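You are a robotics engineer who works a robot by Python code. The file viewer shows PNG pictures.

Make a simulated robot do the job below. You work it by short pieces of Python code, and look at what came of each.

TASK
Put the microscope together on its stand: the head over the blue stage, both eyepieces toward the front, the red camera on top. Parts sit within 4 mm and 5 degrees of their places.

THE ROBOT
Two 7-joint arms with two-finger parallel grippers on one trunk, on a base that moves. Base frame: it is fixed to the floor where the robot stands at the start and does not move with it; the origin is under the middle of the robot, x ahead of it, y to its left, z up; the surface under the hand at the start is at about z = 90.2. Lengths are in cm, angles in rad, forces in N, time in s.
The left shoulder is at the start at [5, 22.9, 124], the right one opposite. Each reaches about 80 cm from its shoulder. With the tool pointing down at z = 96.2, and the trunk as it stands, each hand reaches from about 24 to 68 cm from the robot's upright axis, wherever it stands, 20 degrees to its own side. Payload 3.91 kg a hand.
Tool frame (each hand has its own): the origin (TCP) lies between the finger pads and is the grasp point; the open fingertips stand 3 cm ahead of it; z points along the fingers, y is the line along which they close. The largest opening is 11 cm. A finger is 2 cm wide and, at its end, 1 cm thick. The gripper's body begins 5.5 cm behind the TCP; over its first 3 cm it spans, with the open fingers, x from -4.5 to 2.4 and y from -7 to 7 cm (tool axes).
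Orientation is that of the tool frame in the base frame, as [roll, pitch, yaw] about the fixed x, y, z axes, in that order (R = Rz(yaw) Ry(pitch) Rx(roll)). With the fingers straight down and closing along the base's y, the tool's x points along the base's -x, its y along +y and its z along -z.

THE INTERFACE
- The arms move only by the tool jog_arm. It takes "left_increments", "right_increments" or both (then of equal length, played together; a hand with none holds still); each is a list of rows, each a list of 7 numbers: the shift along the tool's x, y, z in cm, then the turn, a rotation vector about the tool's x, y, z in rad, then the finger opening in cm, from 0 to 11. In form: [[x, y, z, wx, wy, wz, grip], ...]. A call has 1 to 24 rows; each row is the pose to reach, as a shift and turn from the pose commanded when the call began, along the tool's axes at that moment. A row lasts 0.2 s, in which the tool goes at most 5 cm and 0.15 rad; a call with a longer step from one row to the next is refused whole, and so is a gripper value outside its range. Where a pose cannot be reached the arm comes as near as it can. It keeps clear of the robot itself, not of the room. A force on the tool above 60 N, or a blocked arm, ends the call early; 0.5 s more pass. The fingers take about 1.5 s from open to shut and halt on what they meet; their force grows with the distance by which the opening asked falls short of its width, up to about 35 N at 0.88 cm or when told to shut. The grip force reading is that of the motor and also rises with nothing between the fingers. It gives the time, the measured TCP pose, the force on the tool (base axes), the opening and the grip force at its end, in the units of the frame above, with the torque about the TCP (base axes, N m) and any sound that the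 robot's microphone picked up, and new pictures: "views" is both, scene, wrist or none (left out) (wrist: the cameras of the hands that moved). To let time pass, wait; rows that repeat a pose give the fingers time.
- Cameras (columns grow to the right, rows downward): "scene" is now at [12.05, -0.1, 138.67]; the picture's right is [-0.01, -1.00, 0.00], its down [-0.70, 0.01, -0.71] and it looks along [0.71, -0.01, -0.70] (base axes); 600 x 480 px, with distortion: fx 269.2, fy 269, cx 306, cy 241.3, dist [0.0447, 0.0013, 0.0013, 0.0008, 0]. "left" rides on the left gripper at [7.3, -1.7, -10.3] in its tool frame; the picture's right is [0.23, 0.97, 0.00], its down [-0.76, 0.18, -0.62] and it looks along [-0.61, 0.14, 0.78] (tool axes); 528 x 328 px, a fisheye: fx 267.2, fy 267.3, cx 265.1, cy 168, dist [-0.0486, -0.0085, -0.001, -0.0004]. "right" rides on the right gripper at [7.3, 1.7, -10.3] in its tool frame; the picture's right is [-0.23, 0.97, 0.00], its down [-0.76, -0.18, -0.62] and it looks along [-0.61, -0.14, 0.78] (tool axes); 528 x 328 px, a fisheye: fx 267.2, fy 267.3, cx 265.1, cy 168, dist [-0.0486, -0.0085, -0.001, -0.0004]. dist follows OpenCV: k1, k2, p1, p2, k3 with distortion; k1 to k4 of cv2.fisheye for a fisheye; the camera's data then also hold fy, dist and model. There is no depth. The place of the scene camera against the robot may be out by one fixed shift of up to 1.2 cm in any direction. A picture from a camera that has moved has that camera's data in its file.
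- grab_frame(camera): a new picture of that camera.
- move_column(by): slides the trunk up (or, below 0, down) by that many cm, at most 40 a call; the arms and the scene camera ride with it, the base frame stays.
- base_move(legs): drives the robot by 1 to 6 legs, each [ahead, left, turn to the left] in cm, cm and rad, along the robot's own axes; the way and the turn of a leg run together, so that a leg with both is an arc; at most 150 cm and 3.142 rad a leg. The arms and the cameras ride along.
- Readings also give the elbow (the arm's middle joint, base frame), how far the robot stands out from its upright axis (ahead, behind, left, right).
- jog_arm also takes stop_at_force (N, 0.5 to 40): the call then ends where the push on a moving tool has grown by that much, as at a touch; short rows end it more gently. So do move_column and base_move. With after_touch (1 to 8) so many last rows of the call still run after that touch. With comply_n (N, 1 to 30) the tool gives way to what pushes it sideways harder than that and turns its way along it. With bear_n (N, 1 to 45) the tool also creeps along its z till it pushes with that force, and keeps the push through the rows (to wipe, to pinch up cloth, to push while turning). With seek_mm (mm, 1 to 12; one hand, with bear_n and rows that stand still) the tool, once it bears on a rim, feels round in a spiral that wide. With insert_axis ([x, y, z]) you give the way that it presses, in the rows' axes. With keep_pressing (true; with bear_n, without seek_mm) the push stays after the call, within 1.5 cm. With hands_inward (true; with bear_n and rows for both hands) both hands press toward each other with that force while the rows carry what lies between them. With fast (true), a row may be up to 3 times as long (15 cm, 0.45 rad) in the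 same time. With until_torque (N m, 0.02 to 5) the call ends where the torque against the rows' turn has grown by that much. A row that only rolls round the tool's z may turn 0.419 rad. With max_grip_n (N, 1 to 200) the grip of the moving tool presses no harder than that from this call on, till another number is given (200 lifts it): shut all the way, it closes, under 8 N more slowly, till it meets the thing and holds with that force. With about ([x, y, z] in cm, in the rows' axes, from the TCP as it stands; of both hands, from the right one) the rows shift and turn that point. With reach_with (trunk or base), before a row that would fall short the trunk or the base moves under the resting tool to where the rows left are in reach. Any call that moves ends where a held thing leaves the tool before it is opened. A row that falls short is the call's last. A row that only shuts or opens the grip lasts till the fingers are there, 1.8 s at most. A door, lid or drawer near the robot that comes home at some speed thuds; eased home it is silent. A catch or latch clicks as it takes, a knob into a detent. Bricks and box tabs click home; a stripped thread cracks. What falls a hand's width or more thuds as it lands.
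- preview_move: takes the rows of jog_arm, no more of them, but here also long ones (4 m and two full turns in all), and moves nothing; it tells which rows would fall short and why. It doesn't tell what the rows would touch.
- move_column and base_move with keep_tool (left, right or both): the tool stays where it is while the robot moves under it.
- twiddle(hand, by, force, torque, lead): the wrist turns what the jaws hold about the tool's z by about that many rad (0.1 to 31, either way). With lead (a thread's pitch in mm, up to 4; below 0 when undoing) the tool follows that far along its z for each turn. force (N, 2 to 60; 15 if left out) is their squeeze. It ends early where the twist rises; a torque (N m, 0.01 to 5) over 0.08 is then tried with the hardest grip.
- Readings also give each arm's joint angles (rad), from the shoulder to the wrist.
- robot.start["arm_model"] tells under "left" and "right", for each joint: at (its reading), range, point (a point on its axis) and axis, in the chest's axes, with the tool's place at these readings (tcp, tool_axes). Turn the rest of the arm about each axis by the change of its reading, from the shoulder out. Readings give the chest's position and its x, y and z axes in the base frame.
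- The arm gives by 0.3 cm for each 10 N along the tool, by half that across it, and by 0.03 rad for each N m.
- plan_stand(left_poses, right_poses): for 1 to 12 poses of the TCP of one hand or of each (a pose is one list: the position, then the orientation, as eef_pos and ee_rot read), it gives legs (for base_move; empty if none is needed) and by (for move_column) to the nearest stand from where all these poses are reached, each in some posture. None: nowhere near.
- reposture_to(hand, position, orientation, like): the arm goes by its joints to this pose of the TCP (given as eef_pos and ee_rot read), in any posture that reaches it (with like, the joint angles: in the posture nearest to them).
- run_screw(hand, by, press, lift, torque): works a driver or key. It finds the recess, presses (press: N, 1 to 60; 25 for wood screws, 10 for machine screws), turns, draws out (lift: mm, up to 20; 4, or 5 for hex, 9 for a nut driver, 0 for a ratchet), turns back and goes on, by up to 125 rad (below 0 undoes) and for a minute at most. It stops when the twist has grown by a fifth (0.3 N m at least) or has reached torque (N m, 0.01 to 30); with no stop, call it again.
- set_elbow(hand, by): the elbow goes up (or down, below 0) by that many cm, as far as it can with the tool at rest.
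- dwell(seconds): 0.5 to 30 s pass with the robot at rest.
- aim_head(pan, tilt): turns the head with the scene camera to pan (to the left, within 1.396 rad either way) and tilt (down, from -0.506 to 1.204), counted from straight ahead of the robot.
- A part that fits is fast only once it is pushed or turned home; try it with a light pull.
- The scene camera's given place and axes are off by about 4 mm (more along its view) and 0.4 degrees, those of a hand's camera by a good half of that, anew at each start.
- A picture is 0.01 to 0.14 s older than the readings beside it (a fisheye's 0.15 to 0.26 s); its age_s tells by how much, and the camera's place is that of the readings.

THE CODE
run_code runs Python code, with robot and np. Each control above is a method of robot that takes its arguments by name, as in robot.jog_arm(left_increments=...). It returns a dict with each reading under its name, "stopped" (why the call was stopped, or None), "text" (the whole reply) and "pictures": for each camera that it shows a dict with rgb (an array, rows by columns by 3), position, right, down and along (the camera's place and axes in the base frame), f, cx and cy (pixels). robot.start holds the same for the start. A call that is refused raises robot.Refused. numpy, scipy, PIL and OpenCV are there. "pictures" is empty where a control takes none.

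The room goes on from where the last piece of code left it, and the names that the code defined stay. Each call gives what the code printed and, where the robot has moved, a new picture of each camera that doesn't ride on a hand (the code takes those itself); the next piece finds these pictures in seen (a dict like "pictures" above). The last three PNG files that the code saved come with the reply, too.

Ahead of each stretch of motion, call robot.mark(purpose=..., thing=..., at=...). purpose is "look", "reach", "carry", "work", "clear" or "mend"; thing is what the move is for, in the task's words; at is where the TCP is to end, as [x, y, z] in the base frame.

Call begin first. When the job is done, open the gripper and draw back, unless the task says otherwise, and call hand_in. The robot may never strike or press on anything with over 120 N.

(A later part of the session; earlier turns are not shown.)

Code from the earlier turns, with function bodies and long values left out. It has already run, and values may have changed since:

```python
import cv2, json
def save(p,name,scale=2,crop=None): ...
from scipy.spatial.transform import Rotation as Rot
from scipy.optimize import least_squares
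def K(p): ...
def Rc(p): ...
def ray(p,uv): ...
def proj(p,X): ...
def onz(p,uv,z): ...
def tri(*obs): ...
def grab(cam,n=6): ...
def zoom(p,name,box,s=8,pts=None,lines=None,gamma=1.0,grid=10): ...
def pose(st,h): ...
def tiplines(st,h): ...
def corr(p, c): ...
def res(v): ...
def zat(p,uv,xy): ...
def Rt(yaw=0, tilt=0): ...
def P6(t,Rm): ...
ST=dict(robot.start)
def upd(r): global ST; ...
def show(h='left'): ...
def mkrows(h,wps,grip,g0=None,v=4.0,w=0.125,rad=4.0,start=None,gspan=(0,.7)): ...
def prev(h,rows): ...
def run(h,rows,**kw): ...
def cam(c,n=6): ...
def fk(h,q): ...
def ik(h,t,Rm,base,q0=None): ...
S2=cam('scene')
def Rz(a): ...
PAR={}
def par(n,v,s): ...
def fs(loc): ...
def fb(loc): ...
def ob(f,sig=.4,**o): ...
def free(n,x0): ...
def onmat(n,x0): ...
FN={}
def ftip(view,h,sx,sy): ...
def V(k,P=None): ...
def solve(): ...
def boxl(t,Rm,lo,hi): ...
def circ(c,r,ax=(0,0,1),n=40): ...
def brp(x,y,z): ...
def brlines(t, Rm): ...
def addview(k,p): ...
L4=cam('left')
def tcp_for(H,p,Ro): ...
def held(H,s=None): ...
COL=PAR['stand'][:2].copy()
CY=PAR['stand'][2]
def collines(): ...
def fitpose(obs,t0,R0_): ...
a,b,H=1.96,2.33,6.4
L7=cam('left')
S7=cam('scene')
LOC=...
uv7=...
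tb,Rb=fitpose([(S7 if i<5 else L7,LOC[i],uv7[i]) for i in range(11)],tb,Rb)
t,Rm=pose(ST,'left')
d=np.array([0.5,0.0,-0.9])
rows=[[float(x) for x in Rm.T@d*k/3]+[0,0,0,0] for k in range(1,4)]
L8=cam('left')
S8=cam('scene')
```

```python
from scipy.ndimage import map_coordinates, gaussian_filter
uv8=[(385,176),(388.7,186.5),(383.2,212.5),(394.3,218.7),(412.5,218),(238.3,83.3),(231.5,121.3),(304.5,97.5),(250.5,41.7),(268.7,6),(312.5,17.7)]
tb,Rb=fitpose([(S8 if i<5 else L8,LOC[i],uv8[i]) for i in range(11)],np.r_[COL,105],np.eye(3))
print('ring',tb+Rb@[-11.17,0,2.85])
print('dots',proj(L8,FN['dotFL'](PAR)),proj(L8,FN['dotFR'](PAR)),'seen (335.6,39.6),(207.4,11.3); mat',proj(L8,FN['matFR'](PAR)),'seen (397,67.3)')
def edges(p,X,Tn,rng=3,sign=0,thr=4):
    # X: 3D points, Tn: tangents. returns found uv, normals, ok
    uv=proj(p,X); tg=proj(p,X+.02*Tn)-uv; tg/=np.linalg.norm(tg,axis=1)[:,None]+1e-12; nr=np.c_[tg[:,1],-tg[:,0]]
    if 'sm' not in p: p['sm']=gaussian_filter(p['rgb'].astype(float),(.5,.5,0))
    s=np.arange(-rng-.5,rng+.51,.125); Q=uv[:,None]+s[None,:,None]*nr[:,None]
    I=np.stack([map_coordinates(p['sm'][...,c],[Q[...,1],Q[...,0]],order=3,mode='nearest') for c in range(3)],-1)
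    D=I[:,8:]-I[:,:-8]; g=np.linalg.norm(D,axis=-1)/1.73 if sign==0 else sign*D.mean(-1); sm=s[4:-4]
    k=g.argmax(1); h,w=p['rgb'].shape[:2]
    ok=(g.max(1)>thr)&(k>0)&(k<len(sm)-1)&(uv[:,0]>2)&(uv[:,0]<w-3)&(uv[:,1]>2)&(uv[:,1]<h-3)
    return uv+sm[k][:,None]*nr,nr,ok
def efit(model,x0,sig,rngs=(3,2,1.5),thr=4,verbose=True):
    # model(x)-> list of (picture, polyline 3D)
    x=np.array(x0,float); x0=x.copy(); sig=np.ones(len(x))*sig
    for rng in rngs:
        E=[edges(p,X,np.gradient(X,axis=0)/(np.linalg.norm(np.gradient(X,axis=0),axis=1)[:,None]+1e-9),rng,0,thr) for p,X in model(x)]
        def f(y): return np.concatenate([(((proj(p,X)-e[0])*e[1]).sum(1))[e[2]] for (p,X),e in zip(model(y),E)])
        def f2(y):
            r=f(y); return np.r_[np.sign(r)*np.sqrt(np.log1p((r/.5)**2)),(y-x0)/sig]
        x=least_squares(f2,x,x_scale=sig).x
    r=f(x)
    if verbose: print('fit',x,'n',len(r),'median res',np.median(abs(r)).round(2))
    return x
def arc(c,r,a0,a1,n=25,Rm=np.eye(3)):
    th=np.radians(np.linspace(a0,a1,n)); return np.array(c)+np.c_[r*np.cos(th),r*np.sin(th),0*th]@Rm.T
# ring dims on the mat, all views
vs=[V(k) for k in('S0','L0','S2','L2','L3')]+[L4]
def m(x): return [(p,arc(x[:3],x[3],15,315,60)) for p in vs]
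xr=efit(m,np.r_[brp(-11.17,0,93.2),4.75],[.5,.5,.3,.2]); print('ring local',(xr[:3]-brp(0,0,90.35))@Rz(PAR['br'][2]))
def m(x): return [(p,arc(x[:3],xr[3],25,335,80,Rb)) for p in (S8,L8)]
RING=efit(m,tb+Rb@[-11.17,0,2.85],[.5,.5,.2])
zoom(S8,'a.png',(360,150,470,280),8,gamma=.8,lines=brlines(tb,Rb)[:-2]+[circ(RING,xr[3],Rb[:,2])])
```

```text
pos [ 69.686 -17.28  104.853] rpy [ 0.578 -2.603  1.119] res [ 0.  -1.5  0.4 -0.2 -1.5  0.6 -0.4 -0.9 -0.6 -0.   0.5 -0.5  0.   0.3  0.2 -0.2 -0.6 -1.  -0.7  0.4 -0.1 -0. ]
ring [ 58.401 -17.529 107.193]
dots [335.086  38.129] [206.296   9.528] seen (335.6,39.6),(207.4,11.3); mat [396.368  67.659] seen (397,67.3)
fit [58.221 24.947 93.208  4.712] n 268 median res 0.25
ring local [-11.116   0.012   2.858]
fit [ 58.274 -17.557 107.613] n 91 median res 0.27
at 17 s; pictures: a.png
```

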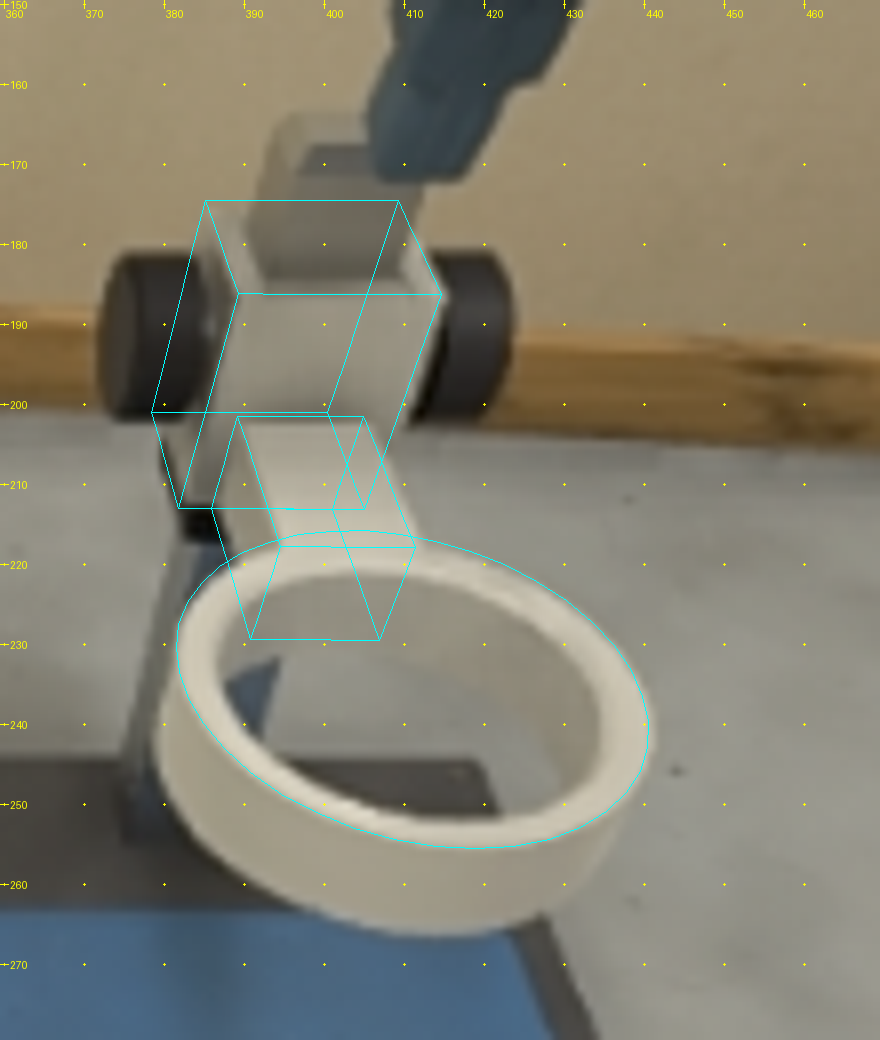

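```python
def m(x): return [(p,arc(x[:3],xr[3],25,335,80,Rot.from_euler('y',x[3],degrees=True).as_matrix())) for p in (S8,L8)]
print(efit(m,np.r_[RING,-1],[.5,.5,.2,2]))
def sil(p,c,d,r,s0,s1,side,n=8):
    d=np.array(d,float);w=p['position']-c;w=w-d*(w@d);D=np.linalg.norm(w);w/=D
    nn=w*r/D+side*np.cross(d,w)*np.sqrt(1-(r/D)**2)
    return np.array(c)+r*nn+np.outer(np.linspace(s0,s1,n),d)
def rim(p,c,d,r,a0,a1,n=15):
    d=np.array(d,float);w=p['position']-c;w=w-d*(w@d);w/=np.linalg.norm(w)
    return arc(c,r,a0,a1,n,np.stack([w,np.cross(d,w),d],1))
Z=np.array([0,0,1.])
hv={k:V(k) for k in('S0','L0','S2','L2','L3','R0')}
# head frame: origin barrel bottom centre, x to the back, z up
HD=dict(rb=3.6,px=2.1,pr=1.5,pz=15.4,ex=-5.6,ey=3.0,ez=13.6,er=1.7,el=42.,ln=2.8)
def eaxis(D): e=np.radians(D['el']); return np.array([-np.cos(e),0,np.sin(e)])
def headlines(t,Rm,D=None):
    D=D or HD; z=Rm[:,2]; L=[circ(t,D['rb'],z),circ(t+Rm@[D['px'],0,D['pz']],D['pr'],z),circ(t+Rm@[D['px'],0,10.9],D['pr'],z)]
    for s in(1,-1):
        c=t+Rm@[D['ex'],s*D['ey'],D['ez']];d=Rm@eaxis(D);L+=[circ(c,D['er'],d),circ(c-D['ln']*d,D['er'],d)]
    return L+boxl(t,Rm,(-4,-4.6,5.6),(4,4.6,10.9))
th=np.array([64.8,35.3,90.35]);Rh=Rz(-96)
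zoom(hv['L3'],'a.png',(350,20,528,250),4,gamma=.7,lines=headlines(th,Rh))
zoom(hv['S2'],'b.png',(75,195,185,290),8,gamma=.7,lines=headlines(th,Rh))
zoom(hv['L2'],'c.png',(440,0,528,100),8,gamma=.7,lines=headlines(th,Rh))
```

```text
fit [ 58.501 -17.534 107.664   3.327] n 82 median res 0.25
[ 58.501 -17.534 107.664   3.327]
at 17 s; pictures: a.png, b.png, c.png
```

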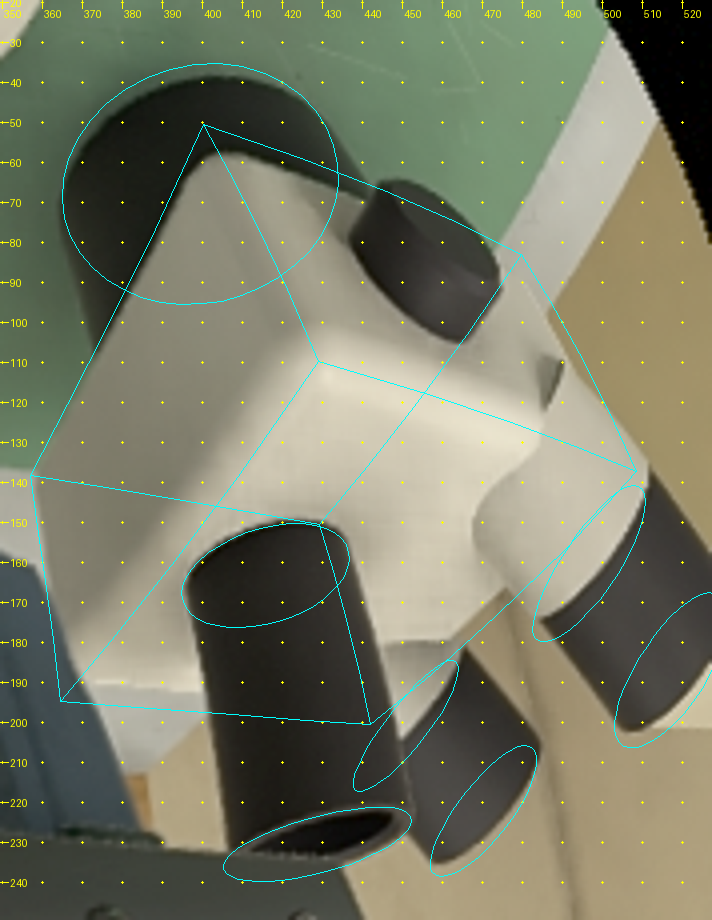

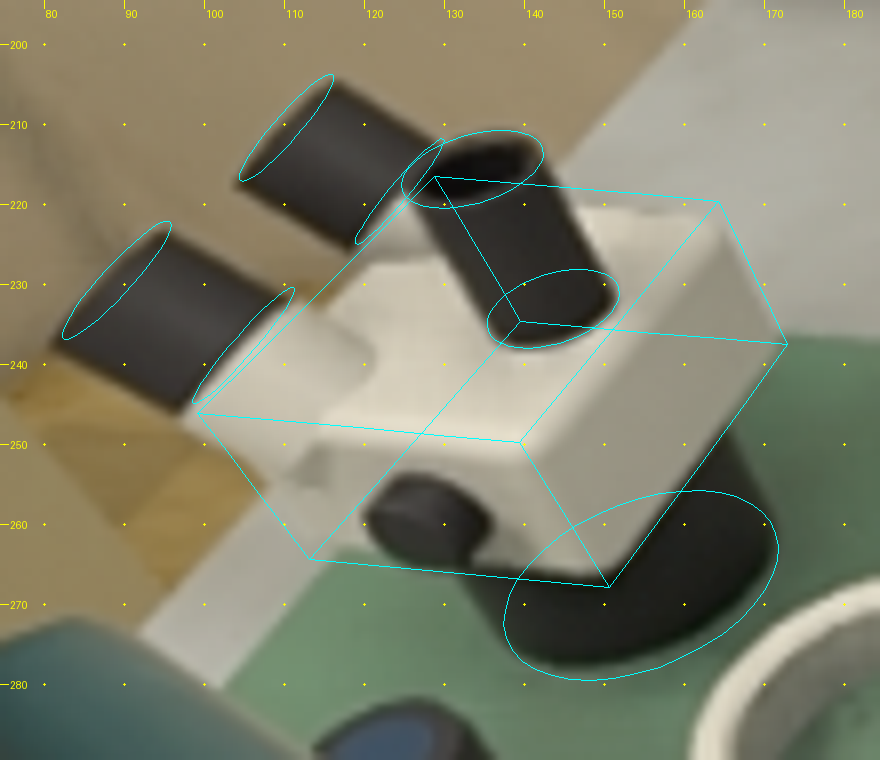

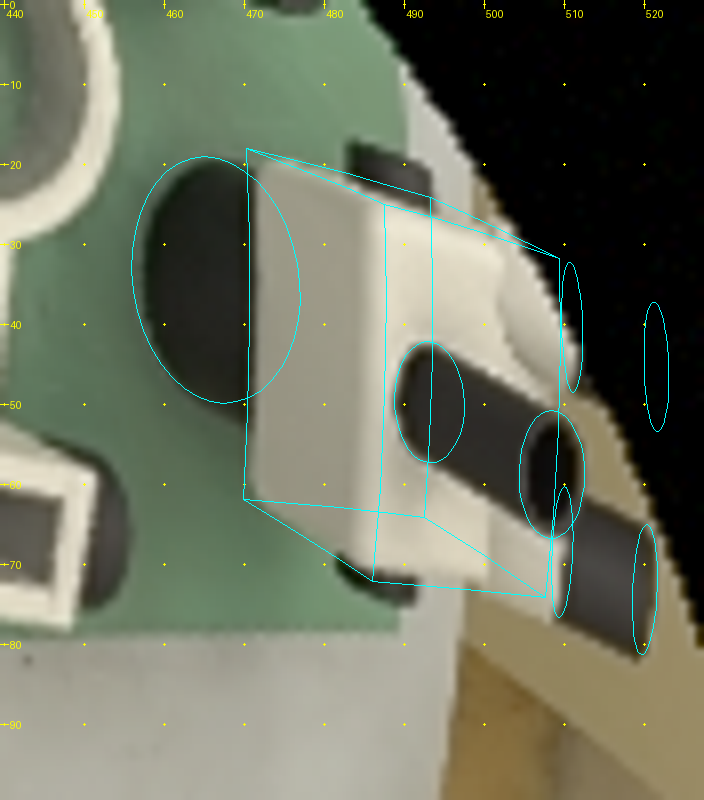

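```python
hk=['rb','px','pr','pz','ex','ey','ez','er','el','ln']
def headcurves(p,t,Rm,D,eyes=(1,-1),barrel=True,photo=True):
    z=Rm[:,2];o=[]
    if barrel: o+=[rim(p,t+.25*z,z,D['rb'],-80,80,20)]+[sil(p,t,z,D['rb'],.5,2.5,s,6) for s in(1,-1)]
    c=t+Rm@[D['px'],0,D['pz']]
    if photo: o+=[sil(p,c,z,D['pr'],-4.2,-.3,s) for s in(1,-1)]+[rim(p,c,z,D['pr'],110,250,8)]
    for e in eyes:
        c=t+Rm@[D['ex'],e*D['ey'],D['ez']];d=Rm@eaxis(D); front=(p['position']-c)@d>0
        o+=[sil(p,c,d,D['er'],-2.5,-.3,s,6) for s in(1,-1)]+[rim(p,c,d,D['er'],*((110,250) if front else (-70,70)),10),rim(p,c-D['ln']*d,d,D['er'],-65,65,10)]
    return [(p,X) for X in o]
def m(x):
    D=dict(zip(hk,x[3:]));t=np.r_[x[:2],90.35];Rm=Rz(x[2]);o=[]
    for k,p in hv.items(): o+=headcurves(p,t,Rm,D,eyes=(1,) if k in('L0','L2') else (1,-1))
    return o
x=efit(m,np.r_[64.9,35.4,-96,[HD[k] for k in hk]],[.4,.4,3]+[.3]*8+[4,.3],rngs=(4,3,2,1.5),thr=8)
HD=dict(zip(hk,x[3:]));th=np.r_[x[:2],90.35];hyaw=x[2];Rh=Rz(hyaw);print(HD)
zoom(hv['L3'],'a.png',(350,20,528,250),4,gamma=.7,lines=headlines(th,Rh))
def cylcurves(p,c,d,r,ln,near=True):
    o=[rim(p,c,d,r,100,260,14)]+[sil(p,c,d,r,-ln+.9,-.2,s,6) for s in(1,-1)]
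    if near:o+=[rim(p,c-ln*np.array(d),d,r,-60,60,10)]
    return [(p,X) for X in o]
CYL={}
for n,ks,r0,l0 in[('eyeR',('S0','L0','S2','L2','L3'),1.65,3.4),('eyeL',('S0','L0','R0','L3'),1.65,3.4),('cam',('S0','L0','S2','L2','L3'),2.2,3.9)]:
    vs=[hv[k] for k in ks]+[S8]
    CYL[n]=efit(lambda x:sum([cylcurves(p,x[:3],Z,x[3],x[4]) for p in vs],[]),np.r_[PAR[n],r0,l0],[.2,.2,.2,.2,.5],thr=8)
cl=sum([[circ(x[:3],x[3]),circ(x[:3]-x[4]*Z,x[3]),circ(np.r_[x[:2],90.35],1.15 if n=='cam' else 1.4)] for n,x in CYL.items()],[])
zoom(hv['L3'],'b.png',(60,0,160,130),8,gamma=.6,lines=cl)
zoom(hv['S2'],'c.png',(225,235,290,305),14,gamma=.6,lines=cl)
```

```text
fit [ 64.947  35.477 -96.598   3.657   2.123   1.472  15.267  -5.92    3.108  13.198   1.817  45.148   2.947] n 594 median res 0.23
{'rb': np.float64(3.6568889083824767), 'px': np.float64(2.1234972873755766), 'pr': np.float64(1.472341614170791), 'pz': np.float64(15.267335157566103), 'ex': np.float64(-5.920162392372926), 'ey': np.float64(3.1078454845729193), 'ez': np.float64(13.198262486155144), 'er': np.float64(1.8165931912969717), 'el': np.float64(45.147611952145446), 'ln': np.float64(2.9466211629587753)}
fit [58.081 11.557 96.125  1.788  2.431] n 181 median res 0.25
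fit [54.338 34.563 96.122  1.781  2.444] n 151 median res 0.24
fit [64.165  8.937 96.996  2.316  3.607] n 207 median res 0.23
at 17 s; pictures: a.png, b.png, c.png
```

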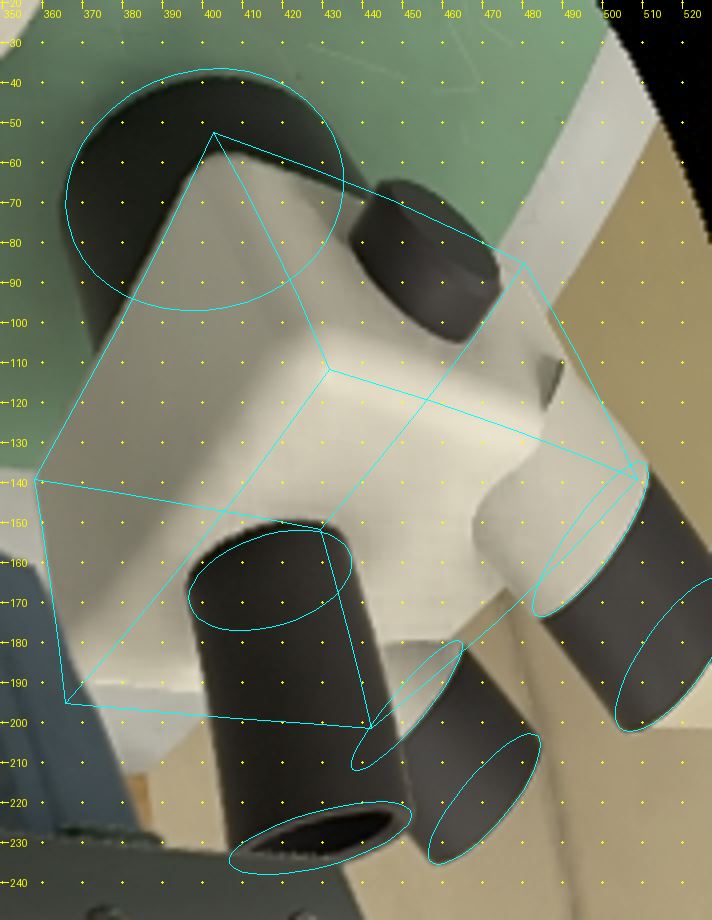

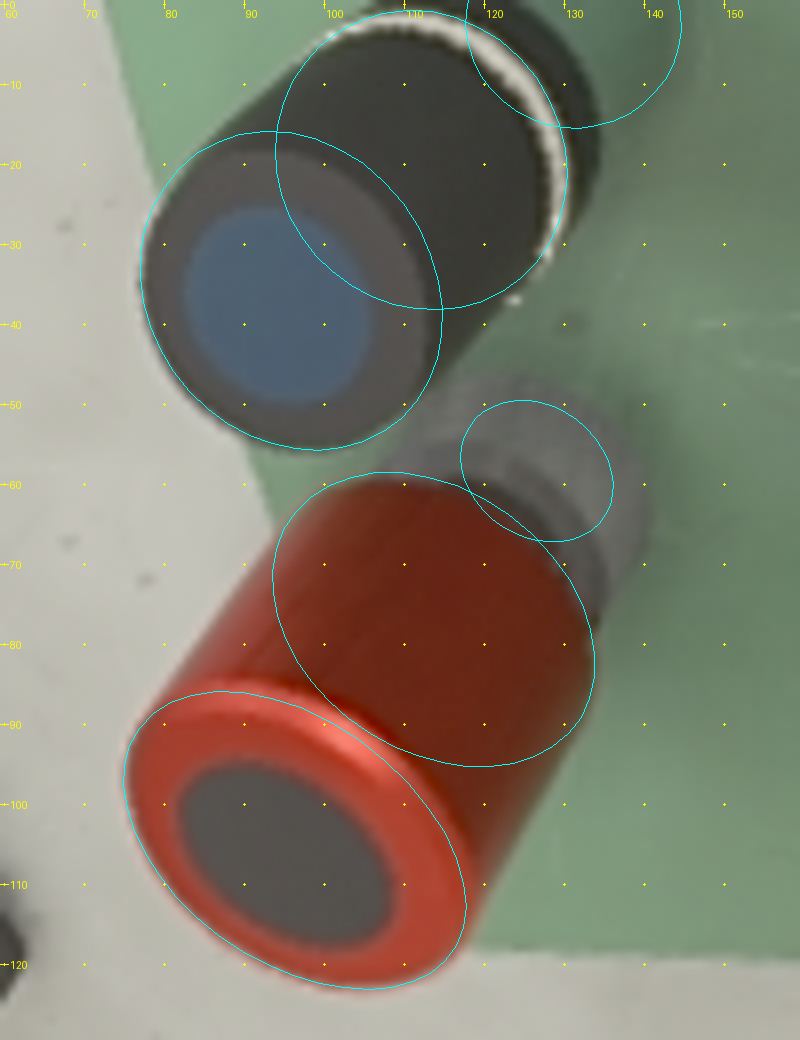

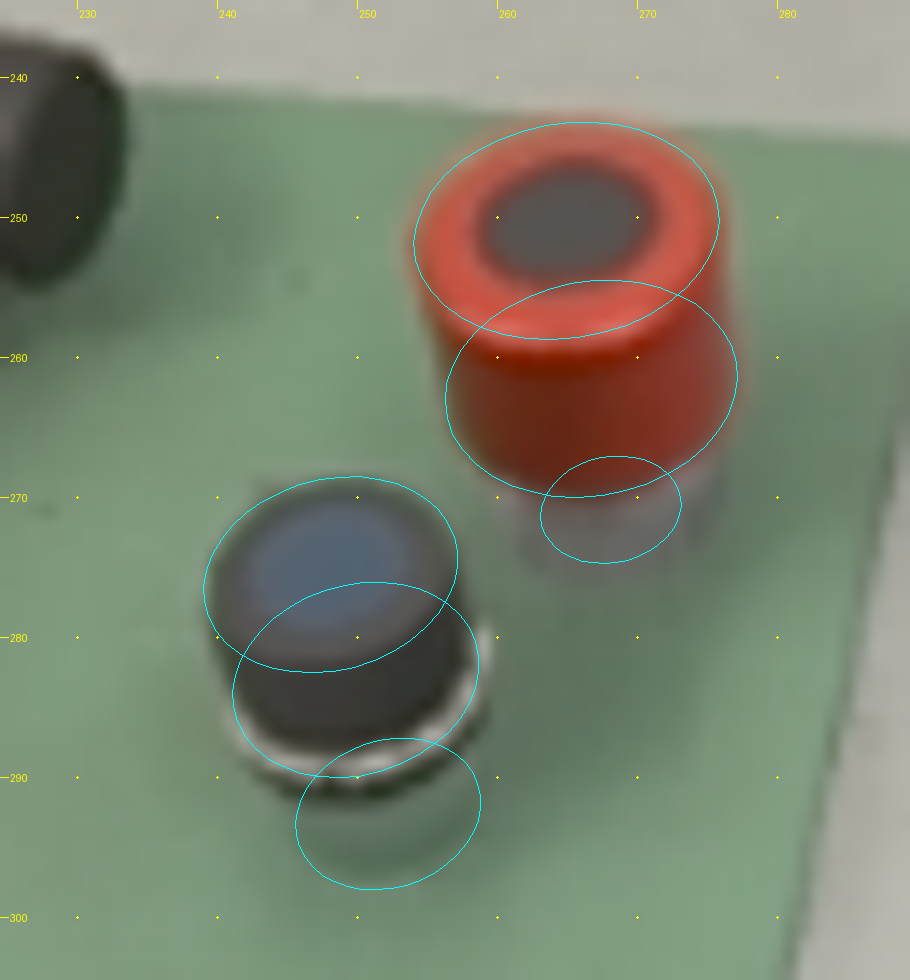

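```python
def shift(A,B,box):
    x0,y0,x1,y1=box; a=cv2.cvtColor(A['rgb'],cv2.COLOR_RGB2GRAY).astype(np.float32); b=cv2.cvtColor(B['rgb'],cv2.COLOR_RGB2GRAY).astype(np.float32)
    W=np.array([[1,0,x0],[0,1,y0]],np.float32)
    cc,W=cv2.findTransformECC(a[y0:y1,x0:x1].copy(),b,W,cv2.MOTION_TRANSLATION,(3,100,1e-5),None,1); return np.round(W[:,2]-[x0,y0],2)
print('stand shift px',shift(S2,S8,(335,300,470,355)),'mat',shift(S2,S8,(230,235,300,360)))
PT=th+Rh@[HD['px'],0,0]; GH=np.r_[PT[:2],104.5]; RgH=Rt(hyaw+90,0); print(GH)
t,Rm=pose(ST,'left')
rows=mkrows('left',[(t+[-2,8,2],Rt(0,15)),(GH+[0,-4,13],RgH),(GH+[0,0,6],RgH)],5.2,g0=0,rad=8,gspan=(.1,.7)); prev('left',rows)
```

```text
stand shift px [ 0.26 -0.1 ] mat [0.12 0.03]
[ 64.703  33.368 104.5  ]
16 rows: every row is in reach
at 17 s; pictures: scene
```

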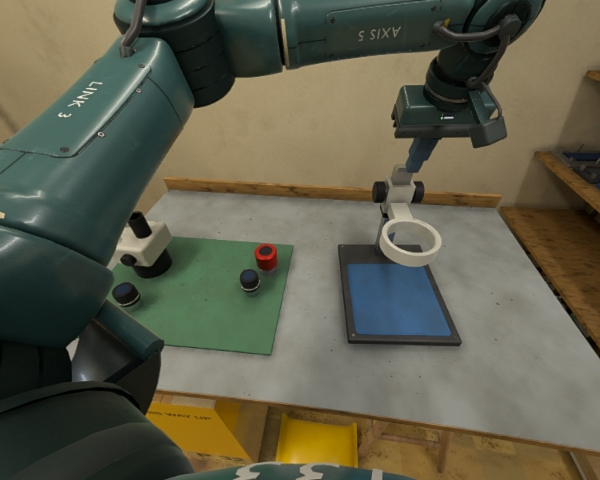

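```python
robot.mark(purpose='reach',thing='head',at=[float(x) for x in GH])
run('left',rows)
L9=cam('left');S9=cam('scene')
zoom(L9,'a.png',(100,0,440,240),4,lines=headlines(th,Rh)+tiplines(ST,'left'),grid=20,gamma=.7)
zoom(S9,'b.png',(360,150,470,280),8,gamma=1.2,grid=0)
```

```text
t 21.0 stopped: None | pos [64.64, 33.36, 110.53] rot [-3.141, -0.003, 3.027] F [0.0, -0.6, -0.7] T [-0.03, 0.01, 0.0] gap 5.15 grip 0.2
  q [1.911, 1.796, -1.656, 1.78, -1.593, 1.829, -2.749] elbow [38.5, 46.01, 121.96]
  > left joints allow a turn about the tool's z of: [0.175, -5.76]
at 21 s; pictures: scene, a.png, b.png
```

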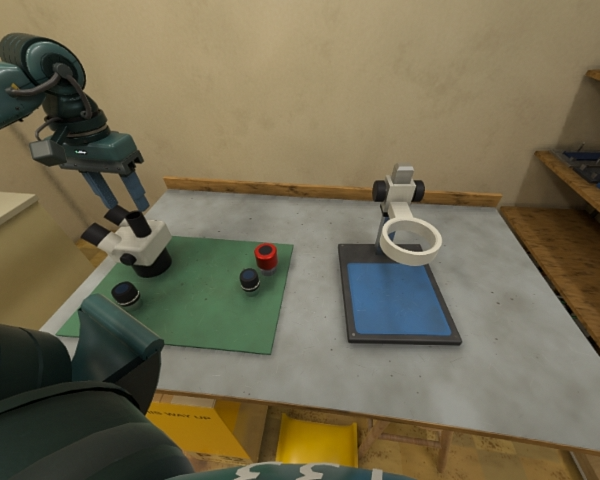

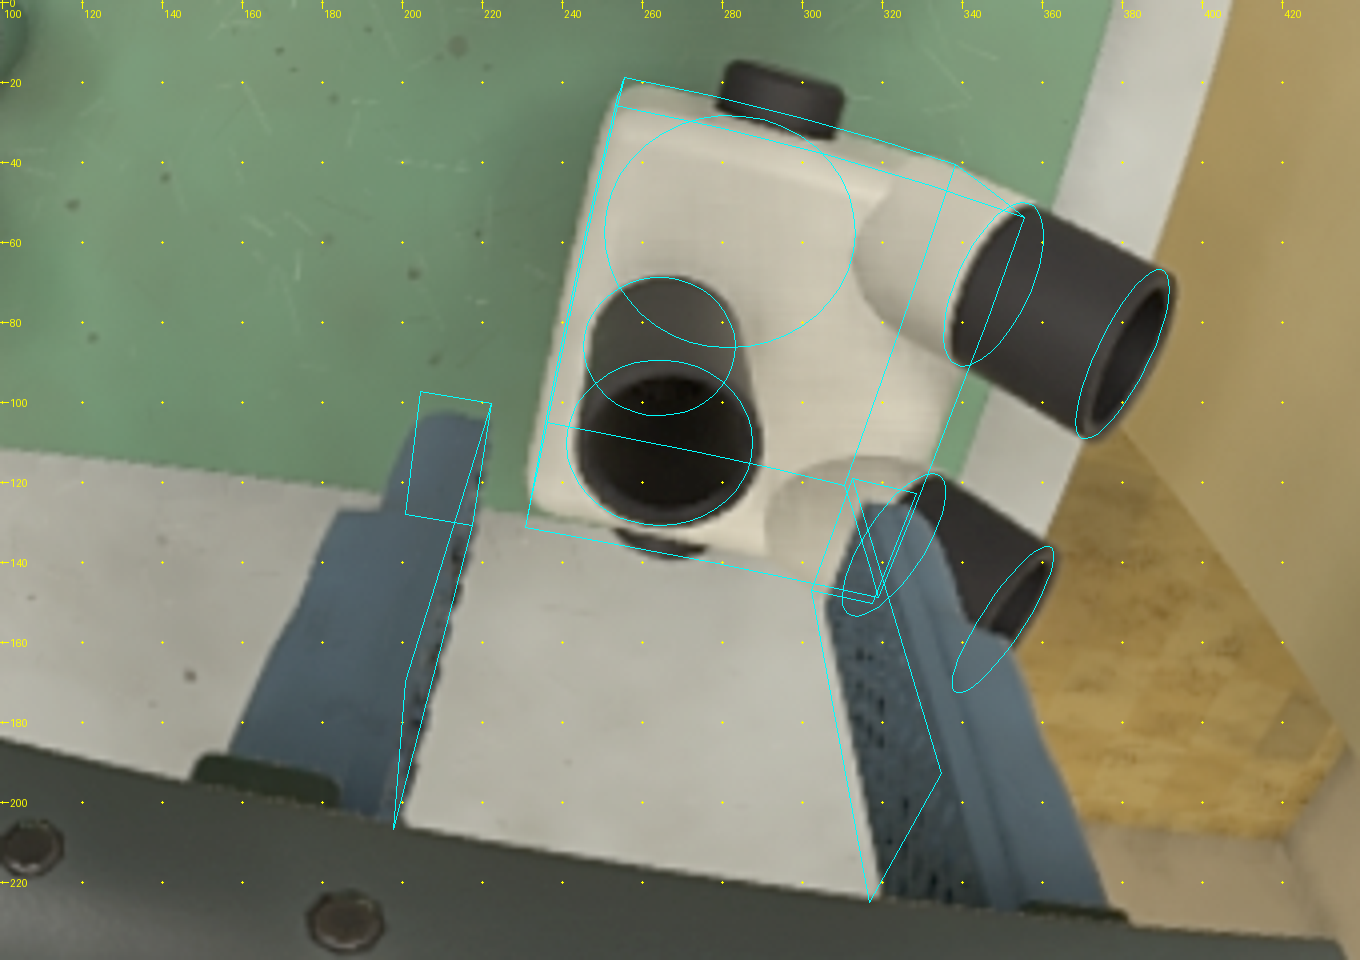

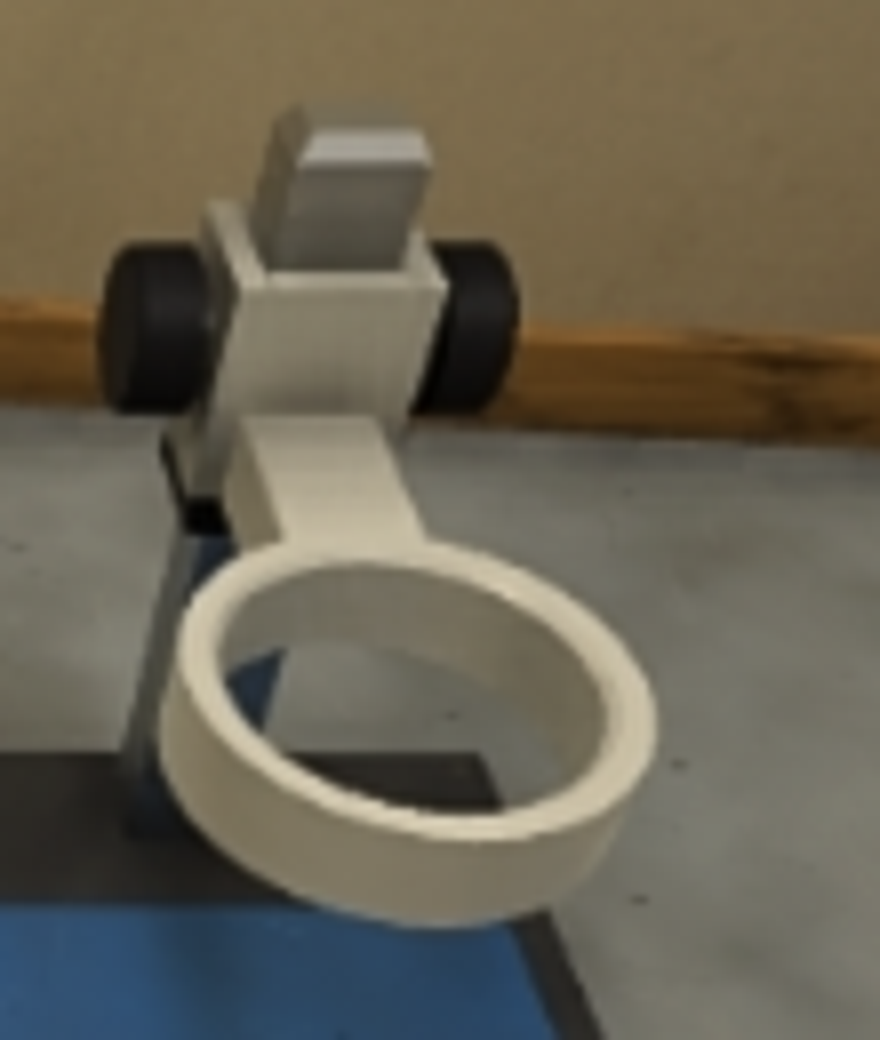

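```python
GH=np.r_[PT[0]+.02,PT[1]+.08,104.4]
run('left',mkrows('left',[(GH,RgH)],4.6,g0=5.2,v=2.5))
L10=cam('left')
if ST['stopped'] is None and np.linalg.norm(ST['left_contact_force'])<3 and np.linalg.norm(np.array(ST['left_eef_pos'])-GH)<.35:
    run('left',[[0,0,0,0,0,0,0]])
    L11=cam('left')
    t,Rm=pose(ST,'left'); HH=(Rm.T@(th+[0,.08,0]-t),Rm.T@Rh)
    robot.mark(purpose='carry',thing='head',at=[60.4,-17.6,116.1])
    run('left',[[0,0,-.6,0,0,0,0],[0,0,-1.5,0,0,0,0],[0,0,-2,0,0,0,0]])
    L12=cam('left')
    zoom(L11,'b.png',(100,0,528,260),3,lines=headlines(th,Rh),grid=20,gamma=.7)
    zoom(L12,'c.png',(100,0,528,260),3,lines=headlines(*held(HH)),grid=20,gamma=.7)
zoom(L10,'a.png',(100,0,528,260),3,lines=headlines(th,Rh),grid=20,gamma=.7)
```

```text
t 22.2 stopped: None | pos [64.72, 33.37, 104.39] rot [3.141, -0.001, 3.027] F [-0.7, -0.4, 0.1] T [0.0, -0.02, 0.01] gap 4.61 grip 0.0
  q [1.885, 1.824, -1.829, 1.792, -1.637, 1.635, -2.756] elbow [37.76, 46.24, 121.87]
  > left joints allow a turn about the tool's z of: [0.175, -5.76]
t 23.0 stopped: None | pos [64.84, 33.25, 104.45] rot [-3.139, -0.001, 3.027] F [-0.1, -4.1, 0.0] T [-0.19, 0.0, 0.0] gap 3.01 grip 35.2
  q [1.885, 1.824, -1.829, 1.792, -1.634, 1.634, -2.756] elbow [37.76, 46.24, 121.87]
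  > left joints allow a turn about the tool's z of: [0.175, -5.76]
t 24.7 stopped: None | pos [64.8, 33.53, 106.33] rot [-3.133, -0.001, 3.027] F [-0.6, 0.9, -10.4] T [-0.14, 0.0, 0.04] gap 3.01 grip 35.3
  q [1.894, 1.822, -1.77, 1.791, -1.618, 1.696, -2.758] elbow [37.8, 45.97, 121.67]
  > left joints allow a turn about the tool's z of: [0.175, -5.76]
at 25 s; pictures: scene, b.png, c.png, a.png
```

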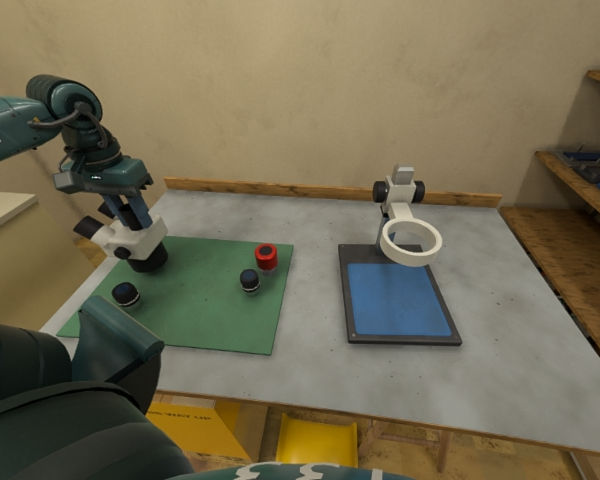

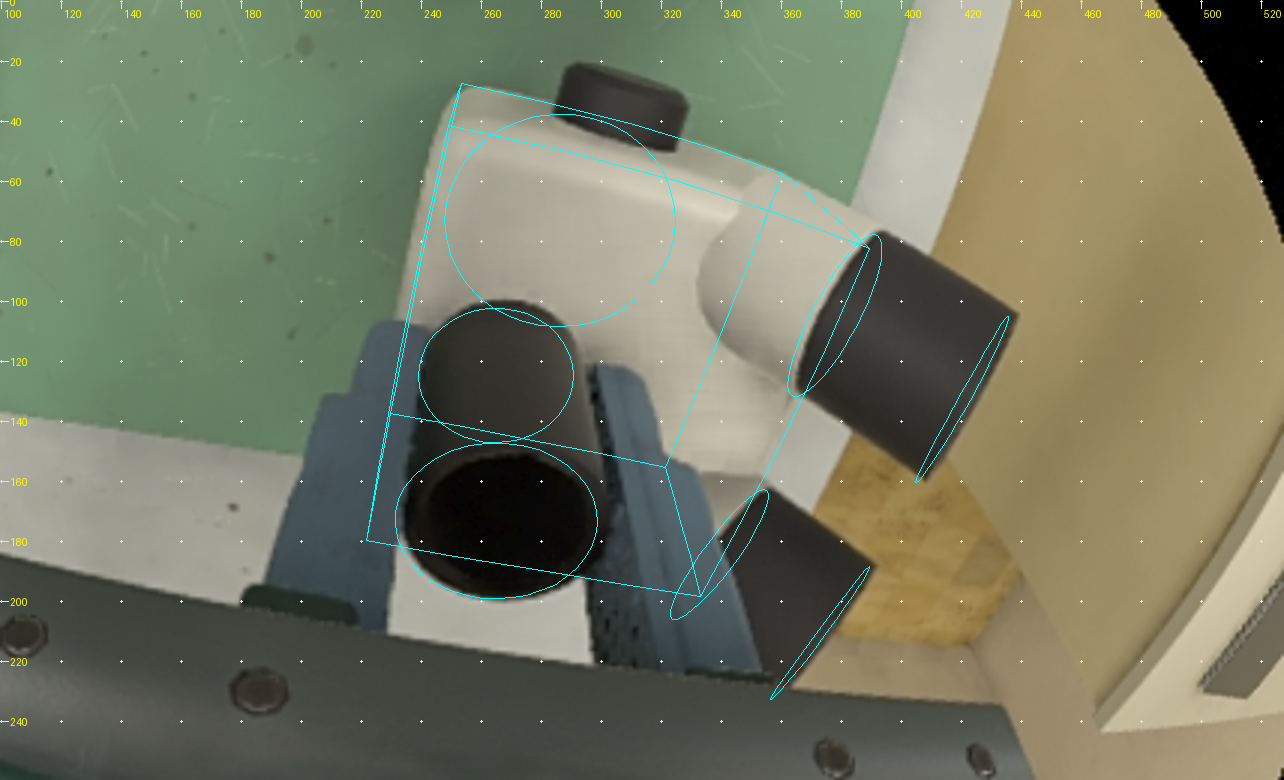

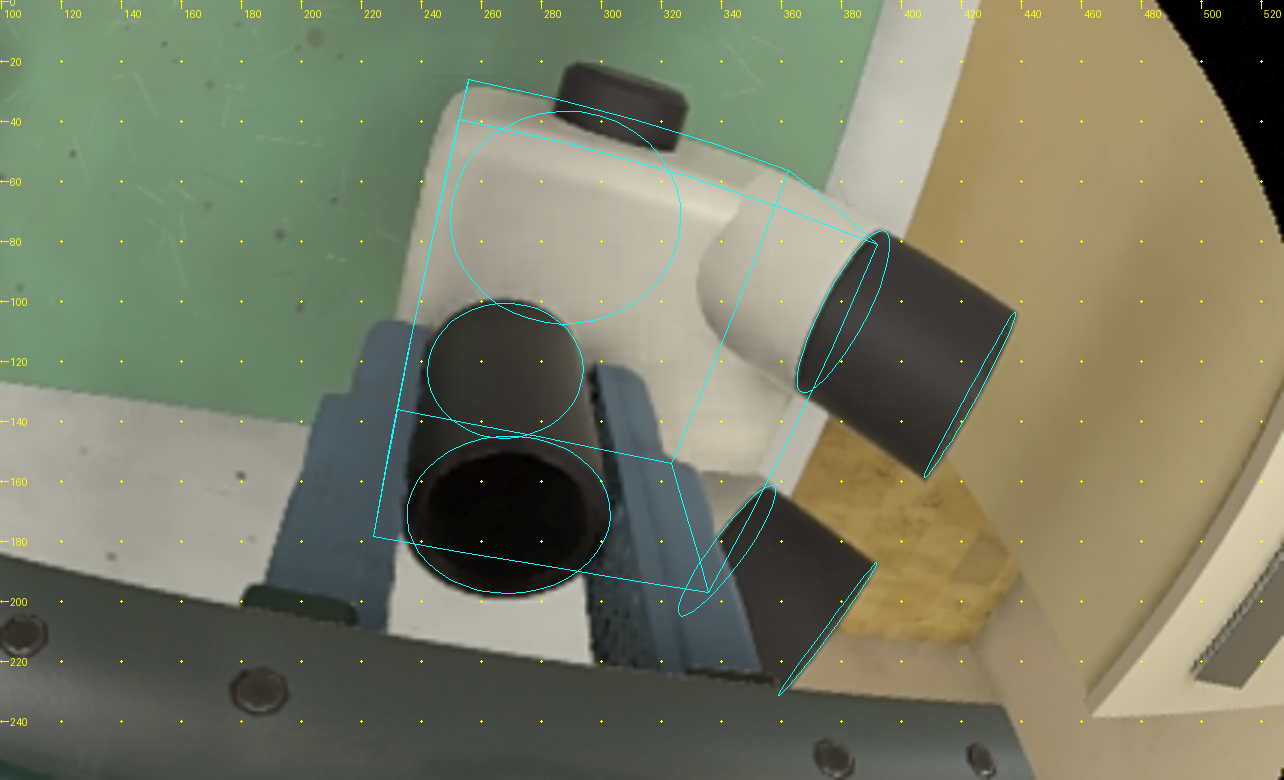

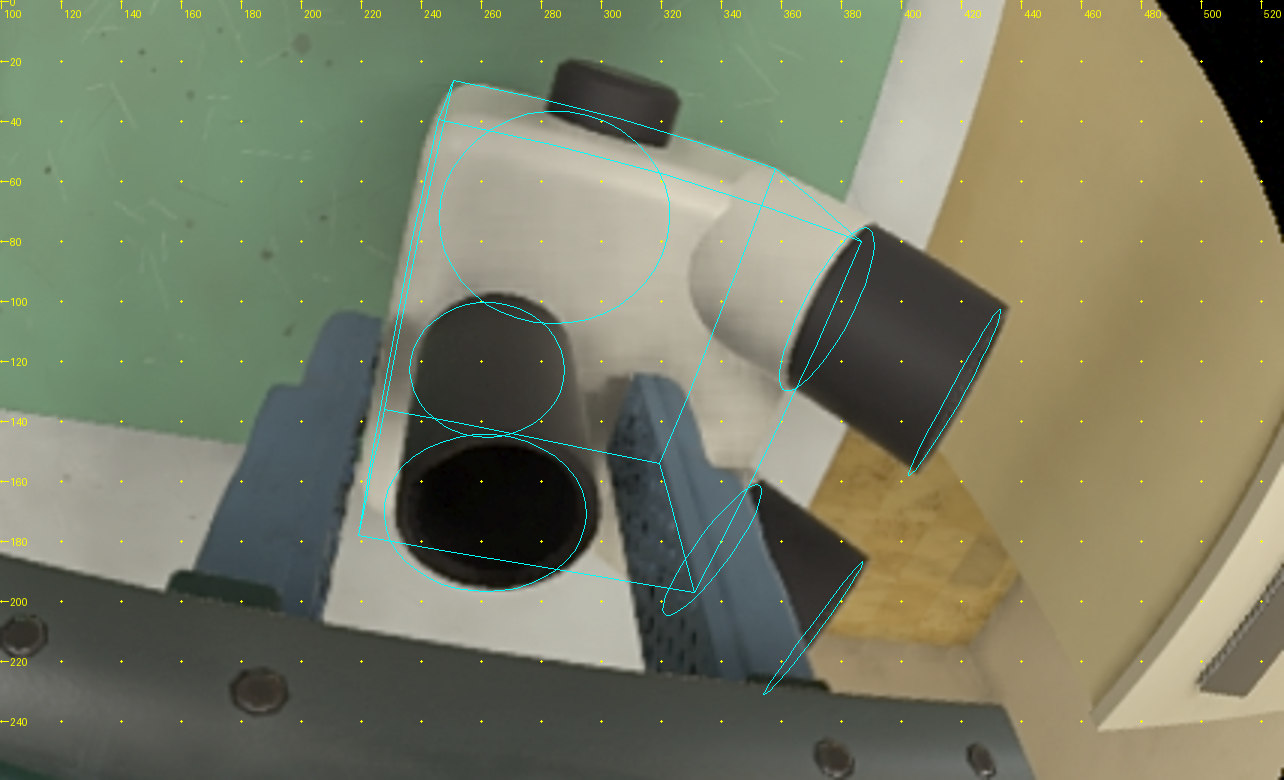

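```python
print('slip px',shift(L11,L12,(275,12,340,60)),shift(L11,L12,(235,95,300,205)),shift(L11,L12,(330,70,400,150)))
S12=cam('scene')
def fithead(vs,t0,R0_,sig=(.3,.3,.2,.01,.01,.03),rngs=(5,3,2)):
    def m(x):
        Rm=Rot.from_rotvec(x[3:]).as_matrix()@R0_; t=x[:3]-Rm@[0,0,11]
        return sum([headcurves(p,t,Rm,HD,**kw) for p,kw in vs],[])
    x=efit(m,np.r_[t0+R0_@[0,0,11],0,0,0],np.array(sig),rngs=rngs,thr=8); Rm=Rot.from_rotvec(x[3:]).as_matrix()@R0_; t=x[:3]-Rm@[0,0,11]
    print('head',t,Rot.from_matrix(Rm).as_euler('xyz',degrees=True)); return t,Rm
print('held',held(HH)[0],Rot.from_matrix(held(HH)[1]).as_euler('xyz',degrees=True))
t2,R2=fithead([(S12,dict(photo=False)),(L12,dict(barrel=False))],*held(HH))
t,Rm=pose(ST,'left'); print(Rm.T@(t2-t),HH[0])
HH=(np.array([0,2.12,14.1]),Rt(0,0).T@Rz(-90)); print(held(HH)[0],Rot.from_matrix(held(HH)[1]).as_euler('xyz',degrees=True))
RC=np.array([58.35,-17.6,107.6])
T1,Rq=tcp_for(HH,RC+[0,0,2.0],Rz(CY)); print(T1)
rows=mkrows('left',[(t+[0,-1,10],Rm),([T1[0]-.5,-2,T1[2]+2.5],Rt(62,0)),(T1+[0,2,1.5],Rq),(T1,Rq)],0,rad=7,v=3.3,w=.11); prev('left',rows)
```

```text
slip px [-0.17 -0.02] [-0.04 -0.42] [-0.37 -0.22]
held [64.897 35.753 92.216] [  0.     -0.344 -96.598]
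fit [ 64.888  35.734 103.356  -0.007  -0.002   0.001] n 156 median res 0.36
head [64.899 35.59  92.357] [  0.143  -0.737 -96.516]
[ 0.123  2.178 13.955] [ 0.143  2.341 14.094]
[65.015 35.517 92.212] [ -0.057  -0.492 -96.565]
[ 60.47  -17.568 123.7  ]
21 rows: every row is in reach
at 25 s; pictures: scene
```

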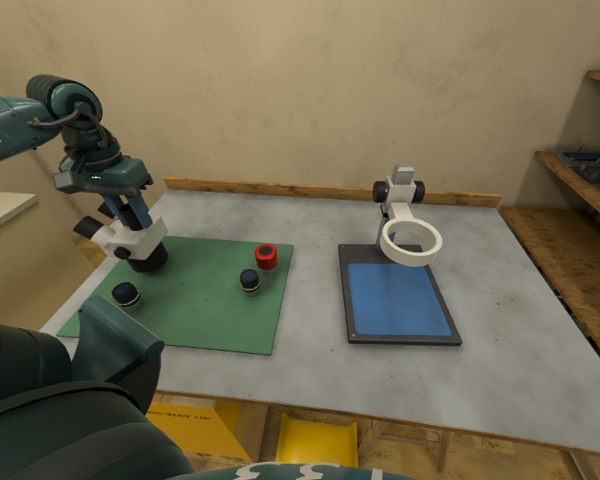

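```python
HH=(np.array([0.1,2.13,14.05]),HH[1])
run('left',rows)
L13=cam('left');S13=cam('scene')
print('slip px',shift(L12,L13,(235,95,300,165)),shift(L12,L13,(335,85,385,125)))
ringl=[circ(RC,4.71),circ(RC,3.75),circ(RC-[0,0,2.85],4.71)]
zoom(L13,'a.png',(100,0,528,260),3,lines=headlines(*held(HH))+ringl+collines(),grid=20,gamma=.7)
zoom(S13,'b.png',(360,100,520,280),6,lines=headlines(*held(HH))+ringl,gamma=.8)
```

```text
t 29.5 stopped: None | pos [60.19, -17.76, 123.27] rot [-3.135, 0.011, -1.557] F [0.1, -0.2, -10.7] T [-0.04, -0.25, 0.01] gap 3.01 grip 35.2
  q [2.051, 0.346, -1.74, 1.272, -1.148, 1.716, -0.119] elbow [54.51, 11.18, 137.33]
  > left joints allow a turn about the tool's z of: [2.967, -3.491]
slip px [ 0.3  -0.79] [ 0.8 -3.7]
at 29 s; pictures: scene, a.png, b.png
```

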